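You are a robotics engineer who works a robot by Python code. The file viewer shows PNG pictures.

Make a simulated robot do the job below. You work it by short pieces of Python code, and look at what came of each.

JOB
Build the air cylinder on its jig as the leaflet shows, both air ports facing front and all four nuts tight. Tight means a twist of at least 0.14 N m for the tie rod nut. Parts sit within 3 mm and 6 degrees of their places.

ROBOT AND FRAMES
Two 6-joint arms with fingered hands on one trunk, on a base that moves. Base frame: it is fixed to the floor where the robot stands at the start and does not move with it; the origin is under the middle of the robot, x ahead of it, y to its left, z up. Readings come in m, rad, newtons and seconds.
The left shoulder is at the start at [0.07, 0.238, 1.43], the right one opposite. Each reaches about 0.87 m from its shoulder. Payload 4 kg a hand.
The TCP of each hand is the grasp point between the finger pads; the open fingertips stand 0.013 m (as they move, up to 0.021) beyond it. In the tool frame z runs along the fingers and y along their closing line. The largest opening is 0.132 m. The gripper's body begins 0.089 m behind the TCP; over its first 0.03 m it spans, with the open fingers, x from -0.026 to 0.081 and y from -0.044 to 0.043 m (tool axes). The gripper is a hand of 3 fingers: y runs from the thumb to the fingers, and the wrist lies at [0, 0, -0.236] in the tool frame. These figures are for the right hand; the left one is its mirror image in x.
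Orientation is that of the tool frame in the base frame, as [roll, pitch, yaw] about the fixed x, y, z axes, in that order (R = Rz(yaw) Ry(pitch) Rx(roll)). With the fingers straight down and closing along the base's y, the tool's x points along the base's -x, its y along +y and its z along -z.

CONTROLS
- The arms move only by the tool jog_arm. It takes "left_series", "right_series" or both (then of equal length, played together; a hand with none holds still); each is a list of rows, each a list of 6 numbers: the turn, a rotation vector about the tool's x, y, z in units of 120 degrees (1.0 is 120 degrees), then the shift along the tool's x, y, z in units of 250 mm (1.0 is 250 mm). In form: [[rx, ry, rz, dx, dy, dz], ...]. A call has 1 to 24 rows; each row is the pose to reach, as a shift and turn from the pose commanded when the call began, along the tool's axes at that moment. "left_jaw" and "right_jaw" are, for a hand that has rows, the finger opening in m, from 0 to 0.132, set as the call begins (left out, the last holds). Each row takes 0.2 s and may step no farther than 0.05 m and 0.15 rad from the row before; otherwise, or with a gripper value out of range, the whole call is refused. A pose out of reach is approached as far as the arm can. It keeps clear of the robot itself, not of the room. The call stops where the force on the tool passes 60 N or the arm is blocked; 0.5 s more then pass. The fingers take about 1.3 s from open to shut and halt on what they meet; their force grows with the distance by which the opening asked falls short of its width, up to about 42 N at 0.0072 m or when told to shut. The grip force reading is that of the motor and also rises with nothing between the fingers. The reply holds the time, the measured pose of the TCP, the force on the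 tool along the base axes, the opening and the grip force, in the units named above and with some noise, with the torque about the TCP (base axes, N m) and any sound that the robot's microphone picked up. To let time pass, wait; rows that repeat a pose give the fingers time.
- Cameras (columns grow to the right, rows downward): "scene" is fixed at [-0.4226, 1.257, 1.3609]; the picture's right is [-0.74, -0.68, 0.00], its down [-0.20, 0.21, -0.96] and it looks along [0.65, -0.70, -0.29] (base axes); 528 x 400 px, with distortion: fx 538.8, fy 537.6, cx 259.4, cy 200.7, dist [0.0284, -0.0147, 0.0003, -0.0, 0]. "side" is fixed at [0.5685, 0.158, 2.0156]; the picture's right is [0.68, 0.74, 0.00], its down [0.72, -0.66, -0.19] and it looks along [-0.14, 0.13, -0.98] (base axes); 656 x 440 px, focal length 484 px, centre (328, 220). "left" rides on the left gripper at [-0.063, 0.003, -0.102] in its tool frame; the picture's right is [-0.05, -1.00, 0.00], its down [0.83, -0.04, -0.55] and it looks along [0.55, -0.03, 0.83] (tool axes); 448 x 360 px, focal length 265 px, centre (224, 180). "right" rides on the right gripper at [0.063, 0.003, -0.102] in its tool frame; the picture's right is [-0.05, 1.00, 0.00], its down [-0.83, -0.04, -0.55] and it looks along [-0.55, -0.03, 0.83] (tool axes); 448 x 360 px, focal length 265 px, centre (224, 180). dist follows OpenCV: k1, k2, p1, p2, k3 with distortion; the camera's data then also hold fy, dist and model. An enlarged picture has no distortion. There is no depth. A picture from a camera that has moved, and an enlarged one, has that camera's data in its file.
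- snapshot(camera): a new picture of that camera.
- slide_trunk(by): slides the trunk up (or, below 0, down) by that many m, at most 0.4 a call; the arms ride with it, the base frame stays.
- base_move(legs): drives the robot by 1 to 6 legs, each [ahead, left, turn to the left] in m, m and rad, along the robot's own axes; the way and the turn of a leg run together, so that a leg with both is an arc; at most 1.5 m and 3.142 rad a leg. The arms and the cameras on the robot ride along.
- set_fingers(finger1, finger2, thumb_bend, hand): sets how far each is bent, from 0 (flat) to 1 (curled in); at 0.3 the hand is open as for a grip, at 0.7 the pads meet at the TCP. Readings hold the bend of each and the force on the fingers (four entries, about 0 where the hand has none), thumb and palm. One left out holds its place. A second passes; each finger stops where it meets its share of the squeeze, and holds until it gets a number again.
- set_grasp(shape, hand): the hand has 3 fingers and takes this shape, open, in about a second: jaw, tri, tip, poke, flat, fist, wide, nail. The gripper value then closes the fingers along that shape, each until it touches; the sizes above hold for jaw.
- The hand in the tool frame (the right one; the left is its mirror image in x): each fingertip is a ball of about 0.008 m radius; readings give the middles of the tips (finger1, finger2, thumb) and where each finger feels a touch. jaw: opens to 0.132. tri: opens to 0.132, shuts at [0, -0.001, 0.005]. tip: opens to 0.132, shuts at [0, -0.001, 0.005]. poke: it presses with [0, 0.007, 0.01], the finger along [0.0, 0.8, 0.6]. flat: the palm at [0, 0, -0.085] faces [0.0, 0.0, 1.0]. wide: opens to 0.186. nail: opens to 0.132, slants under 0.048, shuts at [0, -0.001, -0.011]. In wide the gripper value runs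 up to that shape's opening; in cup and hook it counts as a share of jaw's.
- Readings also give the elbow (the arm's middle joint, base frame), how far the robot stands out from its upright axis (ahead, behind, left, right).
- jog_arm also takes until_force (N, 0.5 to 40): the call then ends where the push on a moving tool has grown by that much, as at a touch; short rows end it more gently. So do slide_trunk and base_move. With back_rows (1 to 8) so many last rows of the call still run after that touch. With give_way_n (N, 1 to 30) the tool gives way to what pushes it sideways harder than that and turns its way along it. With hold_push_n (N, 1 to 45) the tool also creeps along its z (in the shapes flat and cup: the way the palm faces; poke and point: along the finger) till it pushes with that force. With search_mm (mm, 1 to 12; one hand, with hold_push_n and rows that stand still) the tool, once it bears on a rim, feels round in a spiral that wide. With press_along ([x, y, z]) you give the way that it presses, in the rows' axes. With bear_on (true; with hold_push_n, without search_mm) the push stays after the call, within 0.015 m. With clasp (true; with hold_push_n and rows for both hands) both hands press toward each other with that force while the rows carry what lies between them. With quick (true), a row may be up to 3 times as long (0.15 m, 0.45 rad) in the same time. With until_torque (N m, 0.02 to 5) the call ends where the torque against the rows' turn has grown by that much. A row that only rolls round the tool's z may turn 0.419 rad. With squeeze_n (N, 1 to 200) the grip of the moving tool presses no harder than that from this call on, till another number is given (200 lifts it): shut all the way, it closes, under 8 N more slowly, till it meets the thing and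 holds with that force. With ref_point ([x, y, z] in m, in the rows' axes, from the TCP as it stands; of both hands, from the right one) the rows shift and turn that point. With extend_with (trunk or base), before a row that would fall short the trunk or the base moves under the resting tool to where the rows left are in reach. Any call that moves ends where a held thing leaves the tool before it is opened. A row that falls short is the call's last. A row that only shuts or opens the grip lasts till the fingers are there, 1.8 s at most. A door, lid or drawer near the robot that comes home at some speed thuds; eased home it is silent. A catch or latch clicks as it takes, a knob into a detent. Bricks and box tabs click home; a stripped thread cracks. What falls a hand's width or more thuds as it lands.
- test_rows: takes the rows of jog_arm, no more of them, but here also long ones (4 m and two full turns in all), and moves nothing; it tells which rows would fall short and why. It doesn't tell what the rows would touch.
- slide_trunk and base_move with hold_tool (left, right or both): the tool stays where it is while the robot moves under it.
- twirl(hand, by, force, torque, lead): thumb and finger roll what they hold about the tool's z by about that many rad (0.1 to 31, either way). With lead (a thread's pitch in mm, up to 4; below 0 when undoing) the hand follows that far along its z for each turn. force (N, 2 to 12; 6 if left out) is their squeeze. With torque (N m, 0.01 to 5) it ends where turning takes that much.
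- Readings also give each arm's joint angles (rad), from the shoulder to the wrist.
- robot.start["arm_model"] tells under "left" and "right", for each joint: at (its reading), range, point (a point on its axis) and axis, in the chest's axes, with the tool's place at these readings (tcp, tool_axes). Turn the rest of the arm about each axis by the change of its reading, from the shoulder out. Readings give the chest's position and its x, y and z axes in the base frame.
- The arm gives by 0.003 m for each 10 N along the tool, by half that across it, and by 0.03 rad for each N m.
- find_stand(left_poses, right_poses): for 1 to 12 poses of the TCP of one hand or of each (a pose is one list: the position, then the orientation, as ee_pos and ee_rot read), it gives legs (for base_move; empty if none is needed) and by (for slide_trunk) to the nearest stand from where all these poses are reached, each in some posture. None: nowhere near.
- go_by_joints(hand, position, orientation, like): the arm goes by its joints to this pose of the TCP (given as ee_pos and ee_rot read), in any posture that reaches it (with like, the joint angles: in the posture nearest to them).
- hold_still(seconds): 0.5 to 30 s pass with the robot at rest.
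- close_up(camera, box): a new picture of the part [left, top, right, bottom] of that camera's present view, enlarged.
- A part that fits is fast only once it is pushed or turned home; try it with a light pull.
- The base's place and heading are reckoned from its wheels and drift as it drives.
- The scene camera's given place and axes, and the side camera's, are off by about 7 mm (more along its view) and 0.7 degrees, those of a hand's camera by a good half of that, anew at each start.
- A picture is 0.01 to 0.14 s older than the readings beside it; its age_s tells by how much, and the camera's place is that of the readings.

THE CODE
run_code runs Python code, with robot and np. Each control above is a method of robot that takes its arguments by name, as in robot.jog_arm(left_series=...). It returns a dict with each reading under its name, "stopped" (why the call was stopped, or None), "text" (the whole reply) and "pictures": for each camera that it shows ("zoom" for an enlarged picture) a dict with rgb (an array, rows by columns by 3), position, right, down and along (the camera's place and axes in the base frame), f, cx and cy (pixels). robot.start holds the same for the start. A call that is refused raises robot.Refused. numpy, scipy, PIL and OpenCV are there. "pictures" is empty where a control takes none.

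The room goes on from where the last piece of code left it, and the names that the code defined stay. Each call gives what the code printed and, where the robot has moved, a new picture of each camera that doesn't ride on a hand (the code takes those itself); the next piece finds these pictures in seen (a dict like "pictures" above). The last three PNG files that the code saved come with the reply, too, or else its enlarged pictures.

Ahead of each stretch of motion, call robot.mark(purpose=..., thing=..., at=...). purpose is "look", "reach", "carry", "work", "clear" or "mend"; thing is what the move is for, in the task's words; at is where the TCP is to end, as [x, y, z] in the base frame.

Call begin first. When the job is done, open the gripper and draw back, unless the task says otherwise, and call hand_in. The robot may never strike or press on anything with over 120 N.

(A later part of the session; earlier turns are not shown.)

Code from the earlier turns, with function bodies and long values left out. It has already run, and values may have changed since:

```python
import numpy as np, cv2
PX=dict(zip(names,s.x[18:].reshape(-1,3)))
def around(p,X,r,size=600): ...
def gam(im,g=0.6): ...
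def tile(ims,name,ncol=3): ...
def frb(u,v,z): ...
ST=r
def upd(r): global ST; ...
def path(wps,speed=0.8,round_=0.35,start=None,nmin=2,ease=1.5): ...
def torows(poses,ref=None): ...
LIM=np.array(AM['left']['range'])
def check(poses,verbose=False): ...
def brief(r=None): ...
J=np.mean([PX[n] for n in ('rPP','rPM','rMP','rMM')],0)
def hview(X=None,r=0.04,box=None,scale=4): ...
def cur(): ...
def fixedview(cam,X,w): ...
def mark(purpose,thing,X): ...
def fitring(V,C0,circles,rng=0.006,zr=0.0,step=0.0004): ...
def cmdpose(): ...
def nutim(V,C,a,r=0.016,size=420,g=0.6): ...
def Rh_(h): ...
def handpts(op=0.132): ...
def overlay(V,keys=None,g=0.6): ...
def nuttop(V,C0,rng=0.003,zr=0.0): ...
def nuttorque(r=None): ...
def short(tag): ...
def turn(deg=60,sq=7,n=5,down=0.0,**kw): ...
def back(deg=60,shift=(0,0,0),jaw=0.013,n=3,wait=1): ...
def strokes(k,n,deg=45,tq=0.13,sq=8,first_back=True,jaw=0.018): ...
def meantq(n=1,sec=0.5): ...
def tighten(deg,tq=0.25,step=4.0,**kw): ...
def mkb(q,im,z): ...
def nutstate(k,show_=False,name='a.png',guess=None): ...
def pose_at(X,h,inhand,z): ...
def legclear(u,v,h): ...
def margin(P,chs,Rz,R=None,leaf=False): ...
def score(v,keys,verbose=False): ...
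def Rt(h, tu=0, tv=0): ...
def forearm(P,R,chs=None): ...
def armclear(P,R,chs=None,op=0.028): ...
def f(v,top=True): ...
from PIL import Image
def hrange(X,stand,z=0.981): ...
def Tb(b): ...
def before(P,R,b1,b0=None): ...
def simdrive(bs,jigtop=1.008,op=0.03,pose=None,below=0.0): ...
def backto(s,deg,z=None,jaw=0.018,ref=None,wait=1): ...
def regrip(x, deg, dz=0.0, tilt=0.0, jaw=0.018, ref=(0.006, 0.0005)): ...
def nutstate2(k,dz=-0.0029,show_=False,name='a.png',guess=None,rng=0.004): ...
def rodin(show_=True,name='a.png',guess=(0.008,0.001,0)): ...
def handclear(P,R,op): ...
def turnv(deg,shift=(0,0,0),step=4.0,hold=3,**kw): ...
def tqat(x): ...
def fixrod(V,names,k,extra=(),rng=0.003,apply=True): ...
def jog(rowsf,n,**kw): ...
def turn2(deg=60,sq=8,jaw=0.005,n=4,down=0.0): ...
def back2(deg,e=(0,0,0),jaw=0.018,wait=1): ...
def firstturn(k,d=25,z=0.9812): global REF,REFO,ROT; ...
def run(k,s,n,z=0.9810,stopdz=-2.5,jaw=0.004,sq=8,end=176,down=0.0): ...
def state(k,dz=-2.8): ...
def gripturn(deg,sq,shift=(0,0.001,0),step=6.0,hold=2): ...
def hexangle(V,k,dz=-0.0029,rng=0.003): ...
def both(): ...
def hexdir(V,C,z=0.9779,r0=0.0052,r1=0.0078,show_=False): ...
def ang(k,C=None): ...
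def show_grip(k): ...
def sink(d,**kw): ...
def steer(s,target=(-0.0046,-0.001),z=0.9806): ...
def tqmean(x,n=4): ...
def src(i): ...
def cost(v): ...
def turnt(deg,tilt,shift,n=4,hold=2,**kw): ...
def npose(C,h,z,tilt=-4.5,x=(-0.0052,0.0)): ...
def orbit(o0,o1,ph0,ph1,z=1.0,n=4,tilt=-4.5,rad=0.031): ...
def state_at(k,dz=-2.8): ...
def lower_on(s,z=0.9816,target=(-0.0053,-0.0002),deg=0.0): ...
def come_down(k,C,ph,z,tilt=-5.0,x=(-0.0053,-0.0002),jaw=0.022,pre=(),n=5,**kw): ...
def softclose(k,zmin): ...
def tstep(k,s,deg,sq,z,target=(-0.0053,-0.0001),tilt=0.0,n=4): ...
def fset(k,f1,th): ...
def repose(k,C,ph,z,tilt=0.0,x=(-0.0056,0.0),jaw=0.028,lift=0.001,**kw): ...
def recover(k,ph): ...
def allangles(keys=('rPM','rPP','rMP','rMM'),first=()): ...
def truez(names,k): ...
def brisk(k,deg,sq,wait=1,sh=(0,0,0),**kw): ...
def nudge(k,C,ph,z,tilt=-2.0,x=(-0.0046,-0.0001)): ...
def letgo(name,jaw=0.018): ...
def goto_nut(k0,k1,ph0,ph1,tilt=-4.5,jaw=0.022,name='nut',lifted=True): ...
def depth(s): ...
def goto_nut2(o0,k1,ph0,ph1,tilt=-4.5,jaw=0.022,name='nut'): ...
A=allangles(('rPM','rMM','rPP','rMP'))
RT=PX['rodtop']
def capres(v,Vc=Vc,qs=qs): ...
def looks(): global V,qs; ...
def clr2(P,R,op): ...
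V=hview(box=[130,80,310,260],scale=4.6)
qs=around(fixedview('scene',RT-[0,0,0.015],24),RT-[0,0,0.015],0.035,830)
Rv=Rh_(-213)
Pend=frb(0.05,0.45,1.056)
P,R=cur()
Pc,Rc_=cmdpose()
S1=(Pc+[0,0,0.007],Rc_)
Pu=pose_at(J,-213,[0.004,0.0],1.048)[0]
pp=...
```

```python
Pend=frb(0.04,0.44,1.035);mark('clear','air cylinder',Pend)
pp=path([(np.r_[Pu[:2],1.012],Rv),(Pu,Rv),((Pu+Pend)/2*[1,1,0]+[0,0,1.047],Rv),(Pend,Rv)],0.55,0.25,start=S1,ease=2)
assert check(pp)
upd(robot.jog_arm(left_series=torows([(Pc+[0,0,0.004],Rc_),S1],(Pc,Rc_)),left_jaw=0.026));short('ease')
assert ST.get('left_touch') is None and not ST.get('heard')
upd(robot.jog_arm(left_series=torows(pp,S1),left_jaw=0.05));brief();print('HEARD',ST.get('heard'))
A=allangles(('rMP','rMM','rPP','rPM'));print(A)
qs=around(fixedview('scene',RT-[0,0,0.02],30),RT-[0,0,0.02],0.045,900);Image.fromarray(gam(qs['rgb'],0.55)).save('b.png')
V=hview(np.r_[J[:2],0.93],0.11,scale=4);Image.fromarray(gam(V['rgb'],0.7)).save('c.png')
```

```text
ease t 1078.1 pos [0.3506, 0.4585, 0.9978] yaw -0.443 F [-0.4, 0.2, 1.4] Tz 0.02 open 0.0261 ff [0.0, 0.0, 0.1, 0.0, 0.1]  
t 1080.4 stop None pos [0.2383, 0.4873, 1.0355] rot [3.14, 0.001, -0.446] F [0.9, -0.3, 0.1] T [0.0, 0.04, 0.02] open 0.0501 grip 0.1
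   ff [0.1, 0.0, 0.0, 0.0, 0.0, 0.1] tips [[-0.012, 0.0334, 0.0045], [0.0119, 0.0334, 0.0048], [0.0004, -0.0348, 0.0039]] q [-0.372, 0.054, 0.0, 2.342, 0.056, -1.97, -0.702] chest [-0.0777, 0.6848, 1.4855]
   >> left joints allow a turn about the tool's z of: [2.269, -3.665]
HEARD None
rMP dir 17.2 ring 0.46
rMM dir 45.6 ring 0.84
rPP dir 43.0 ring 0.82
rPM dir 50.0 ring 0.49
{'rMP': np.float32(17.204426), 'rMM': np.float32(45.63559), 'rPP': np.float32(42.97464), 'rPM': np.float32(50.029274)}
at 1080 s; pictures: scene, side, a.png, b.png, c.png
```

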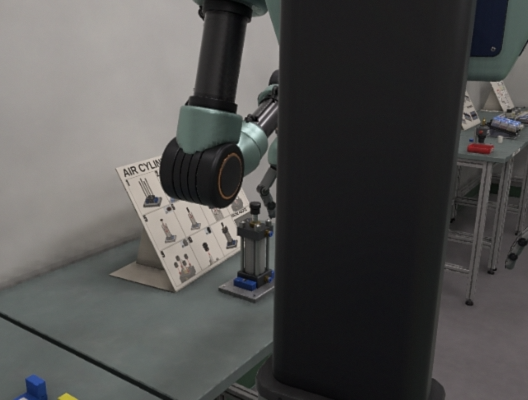

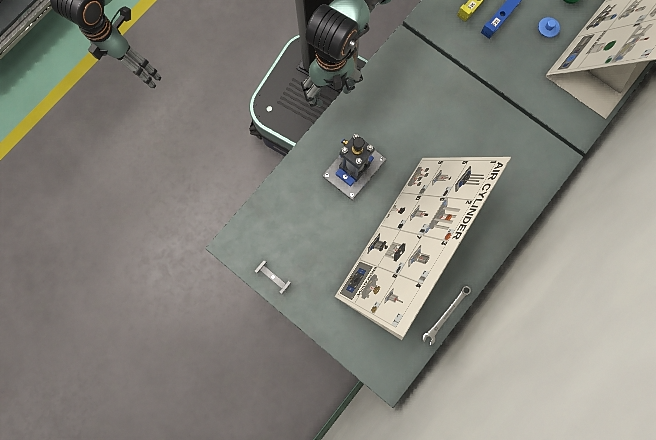

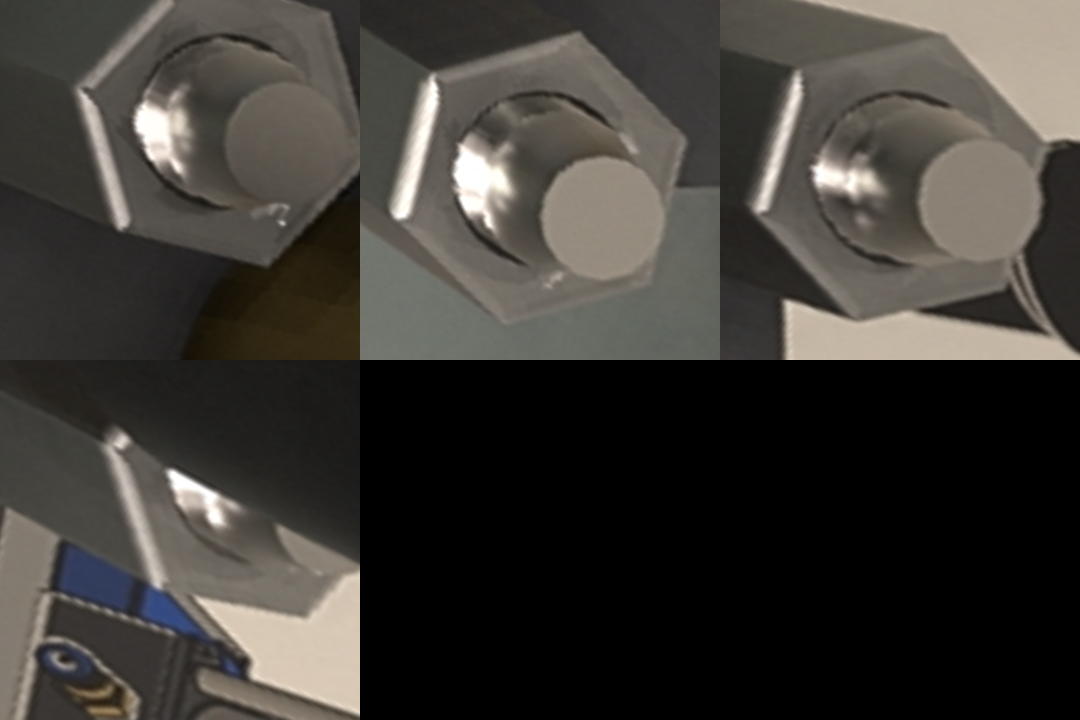

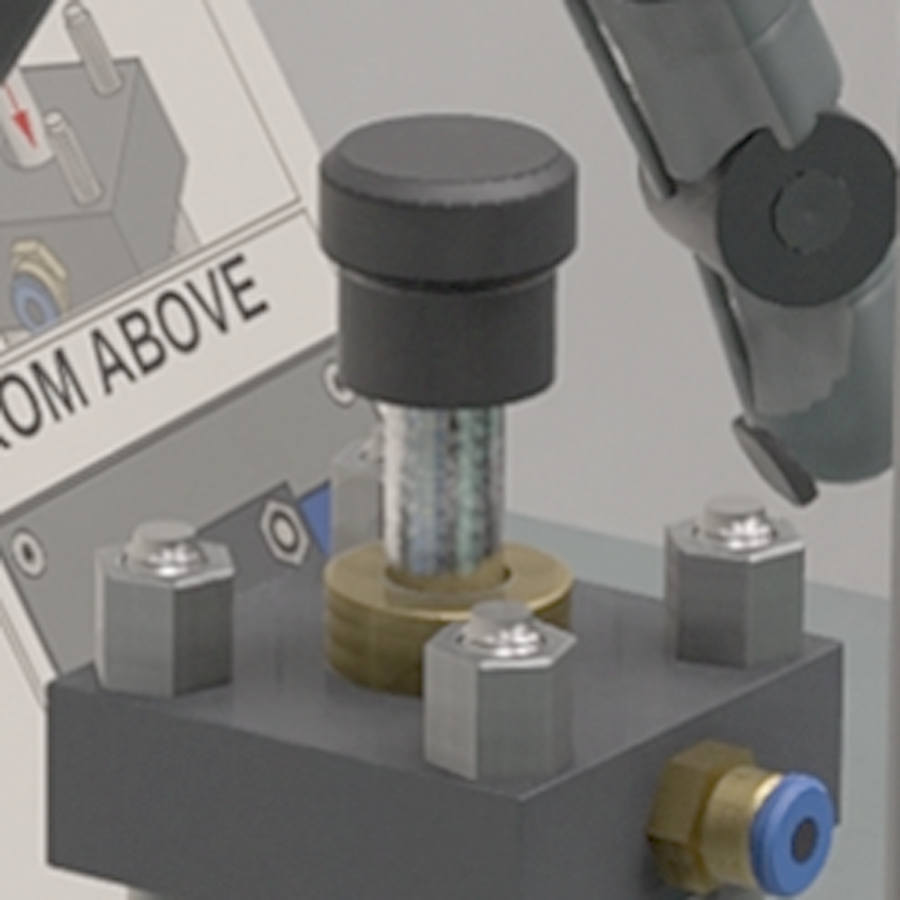

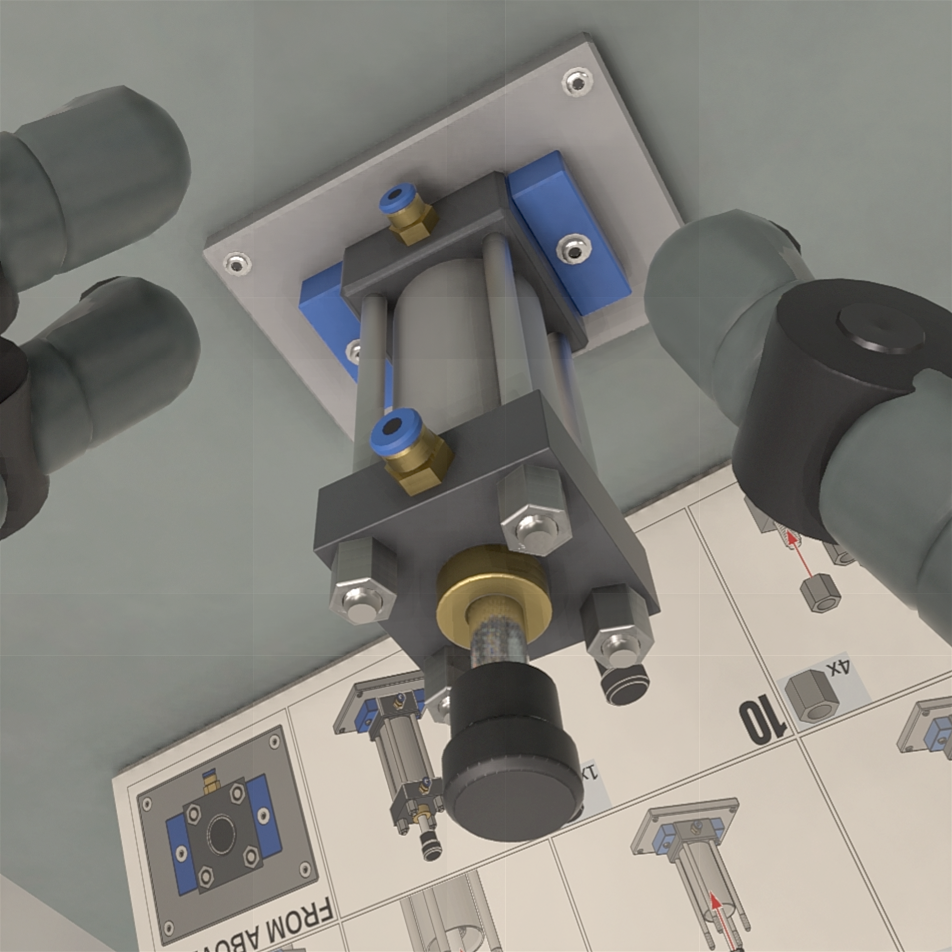

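```python
Vs=fixedview('side',np.r_[J[:2],0.98],30)
ims=[]
for k in ('rMP','rMM','rPP','rPM'):
    V=hview(PX[k],0.016,scale=6)
    C2=PX[k]+np.r_[(fitring(hview(PX['rMM'],0.016,scale=6),PX['rMM'],[(0.003,0)],rng=0.003,step=0.0003)[0]-PX['rMM'])[:2],0]
    a,im=hexdir(V,C2);ims.append(im);print(k,'hand',round(float(a),1))
for k in ('rMP','rMM','rPP','rPM'):
    C3,sc=fitring(Vs,PX[k],[(0.003,0)],rng=0.002,step=0.0003)
    a,im=hexdir(Vs,C3);ims.append(im);print(k,'side',round(float(a),1),round(sc,2))
Image.fromarray(np.vstack([np.hstack(ims[:4]),np.hstack(ims[4:])])).save('a.png')
q1=around(fixedview('side',np.r_[J[:2],0.92],60),np.r_[J[:2],0.92],0.1,800);q2=around(fixedview('scene',np.r_[J[:2],0.92],70),np.r_[J[:2],0.92],0.125,800)
tile([gam(q1['rgb'],0.7),gam(q2['rgb'],0.6)],'b.png')
tile([robot.start['pictures']['side']['rgb'],robot.snapshot(camera='side')['pictures']['side']['rgb']],'c.png')
```

```text
rMP hand 16.6
rMM hand 45.7
rPP hand 43.0
rPM hand 18.8
rMP side 15.1 0.99
rMM side 45.2 0.99
rPP side 42.4 0.99
rPM side 17.6 1.0
at 1080 s; pictures: a.png, b.png, c.png
```

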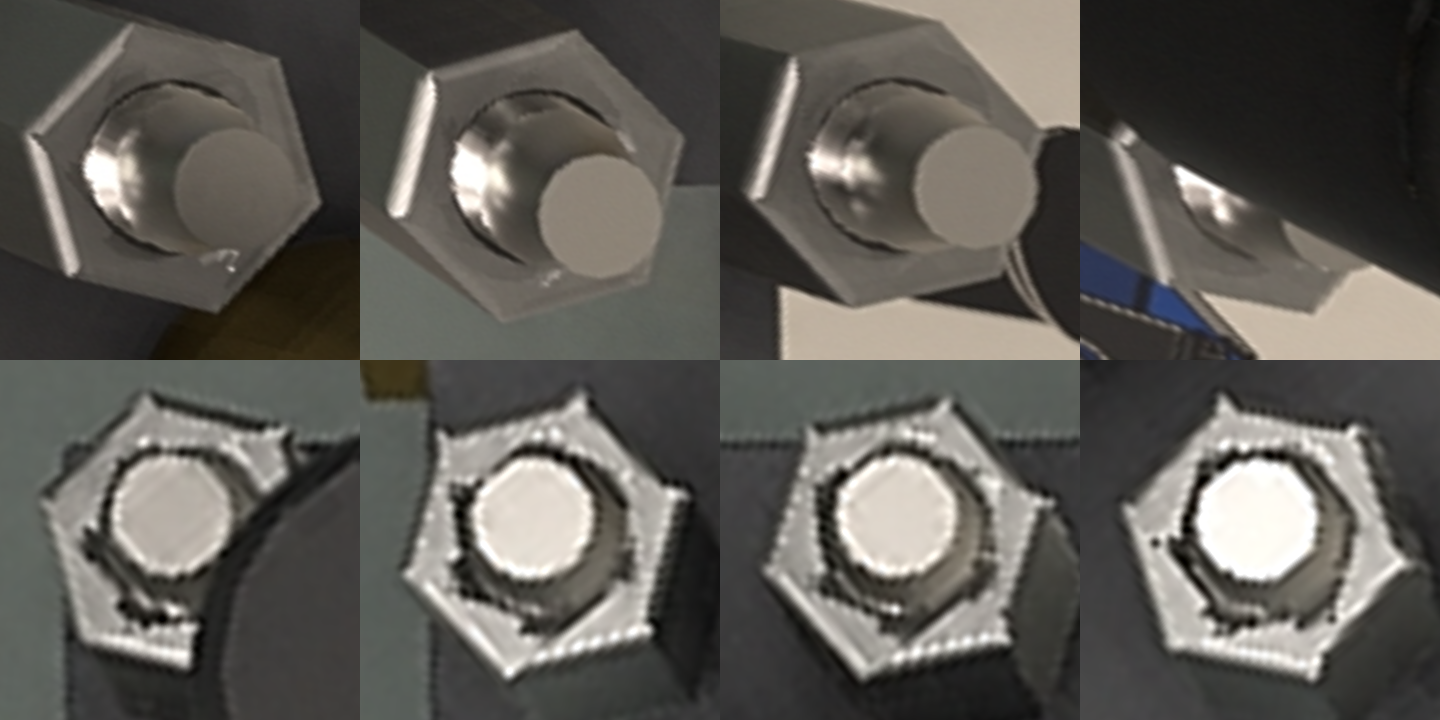

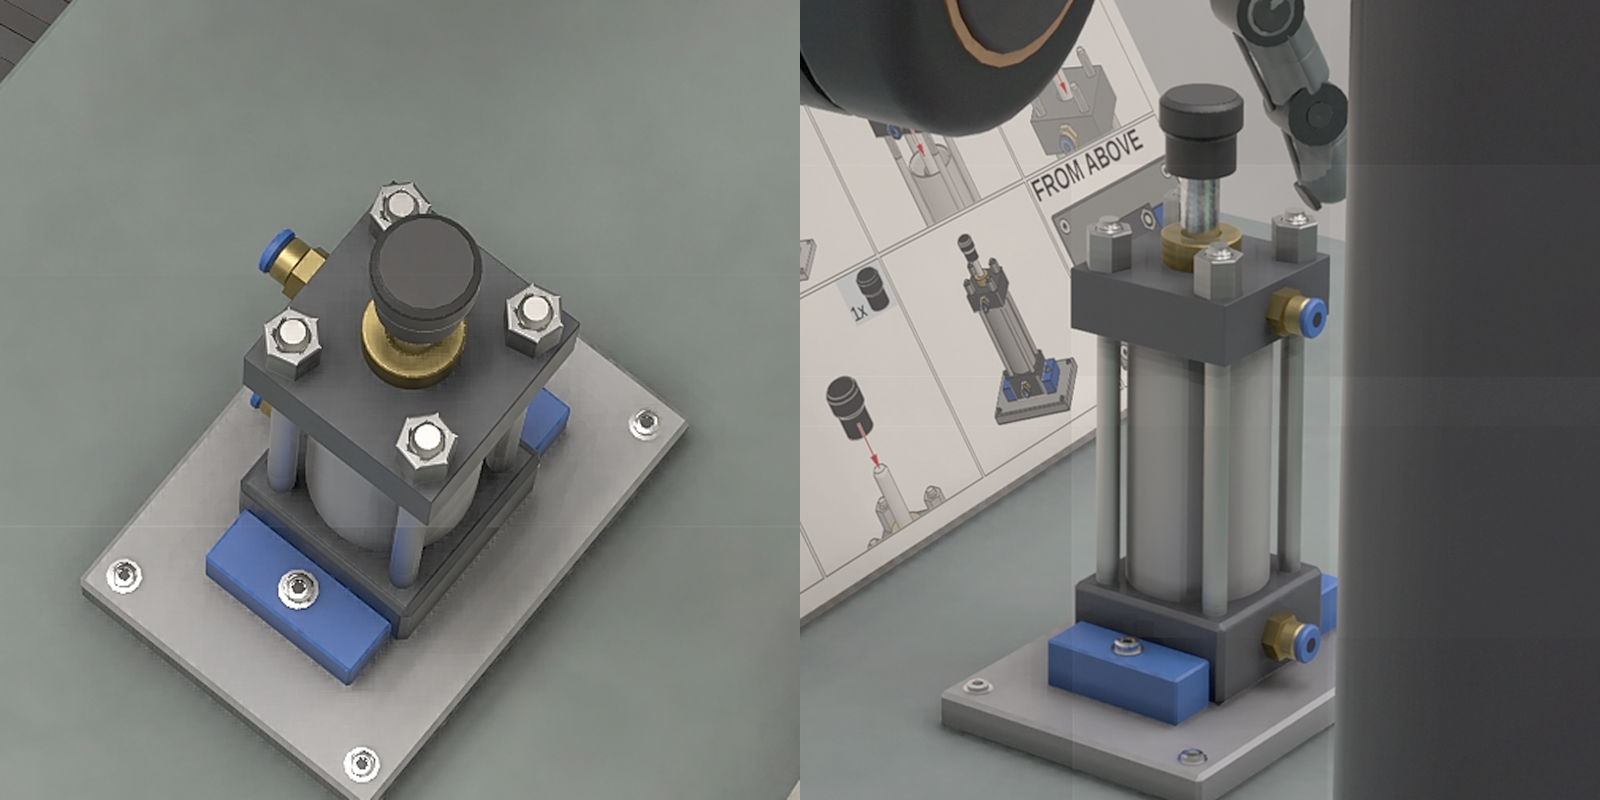

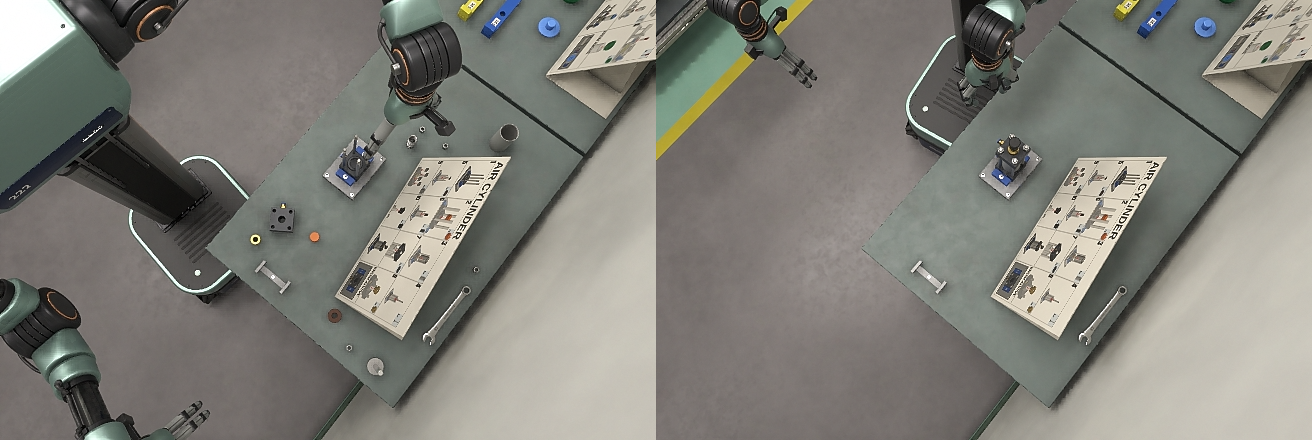

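Request:
hand_in()

```text
Handed in.
```

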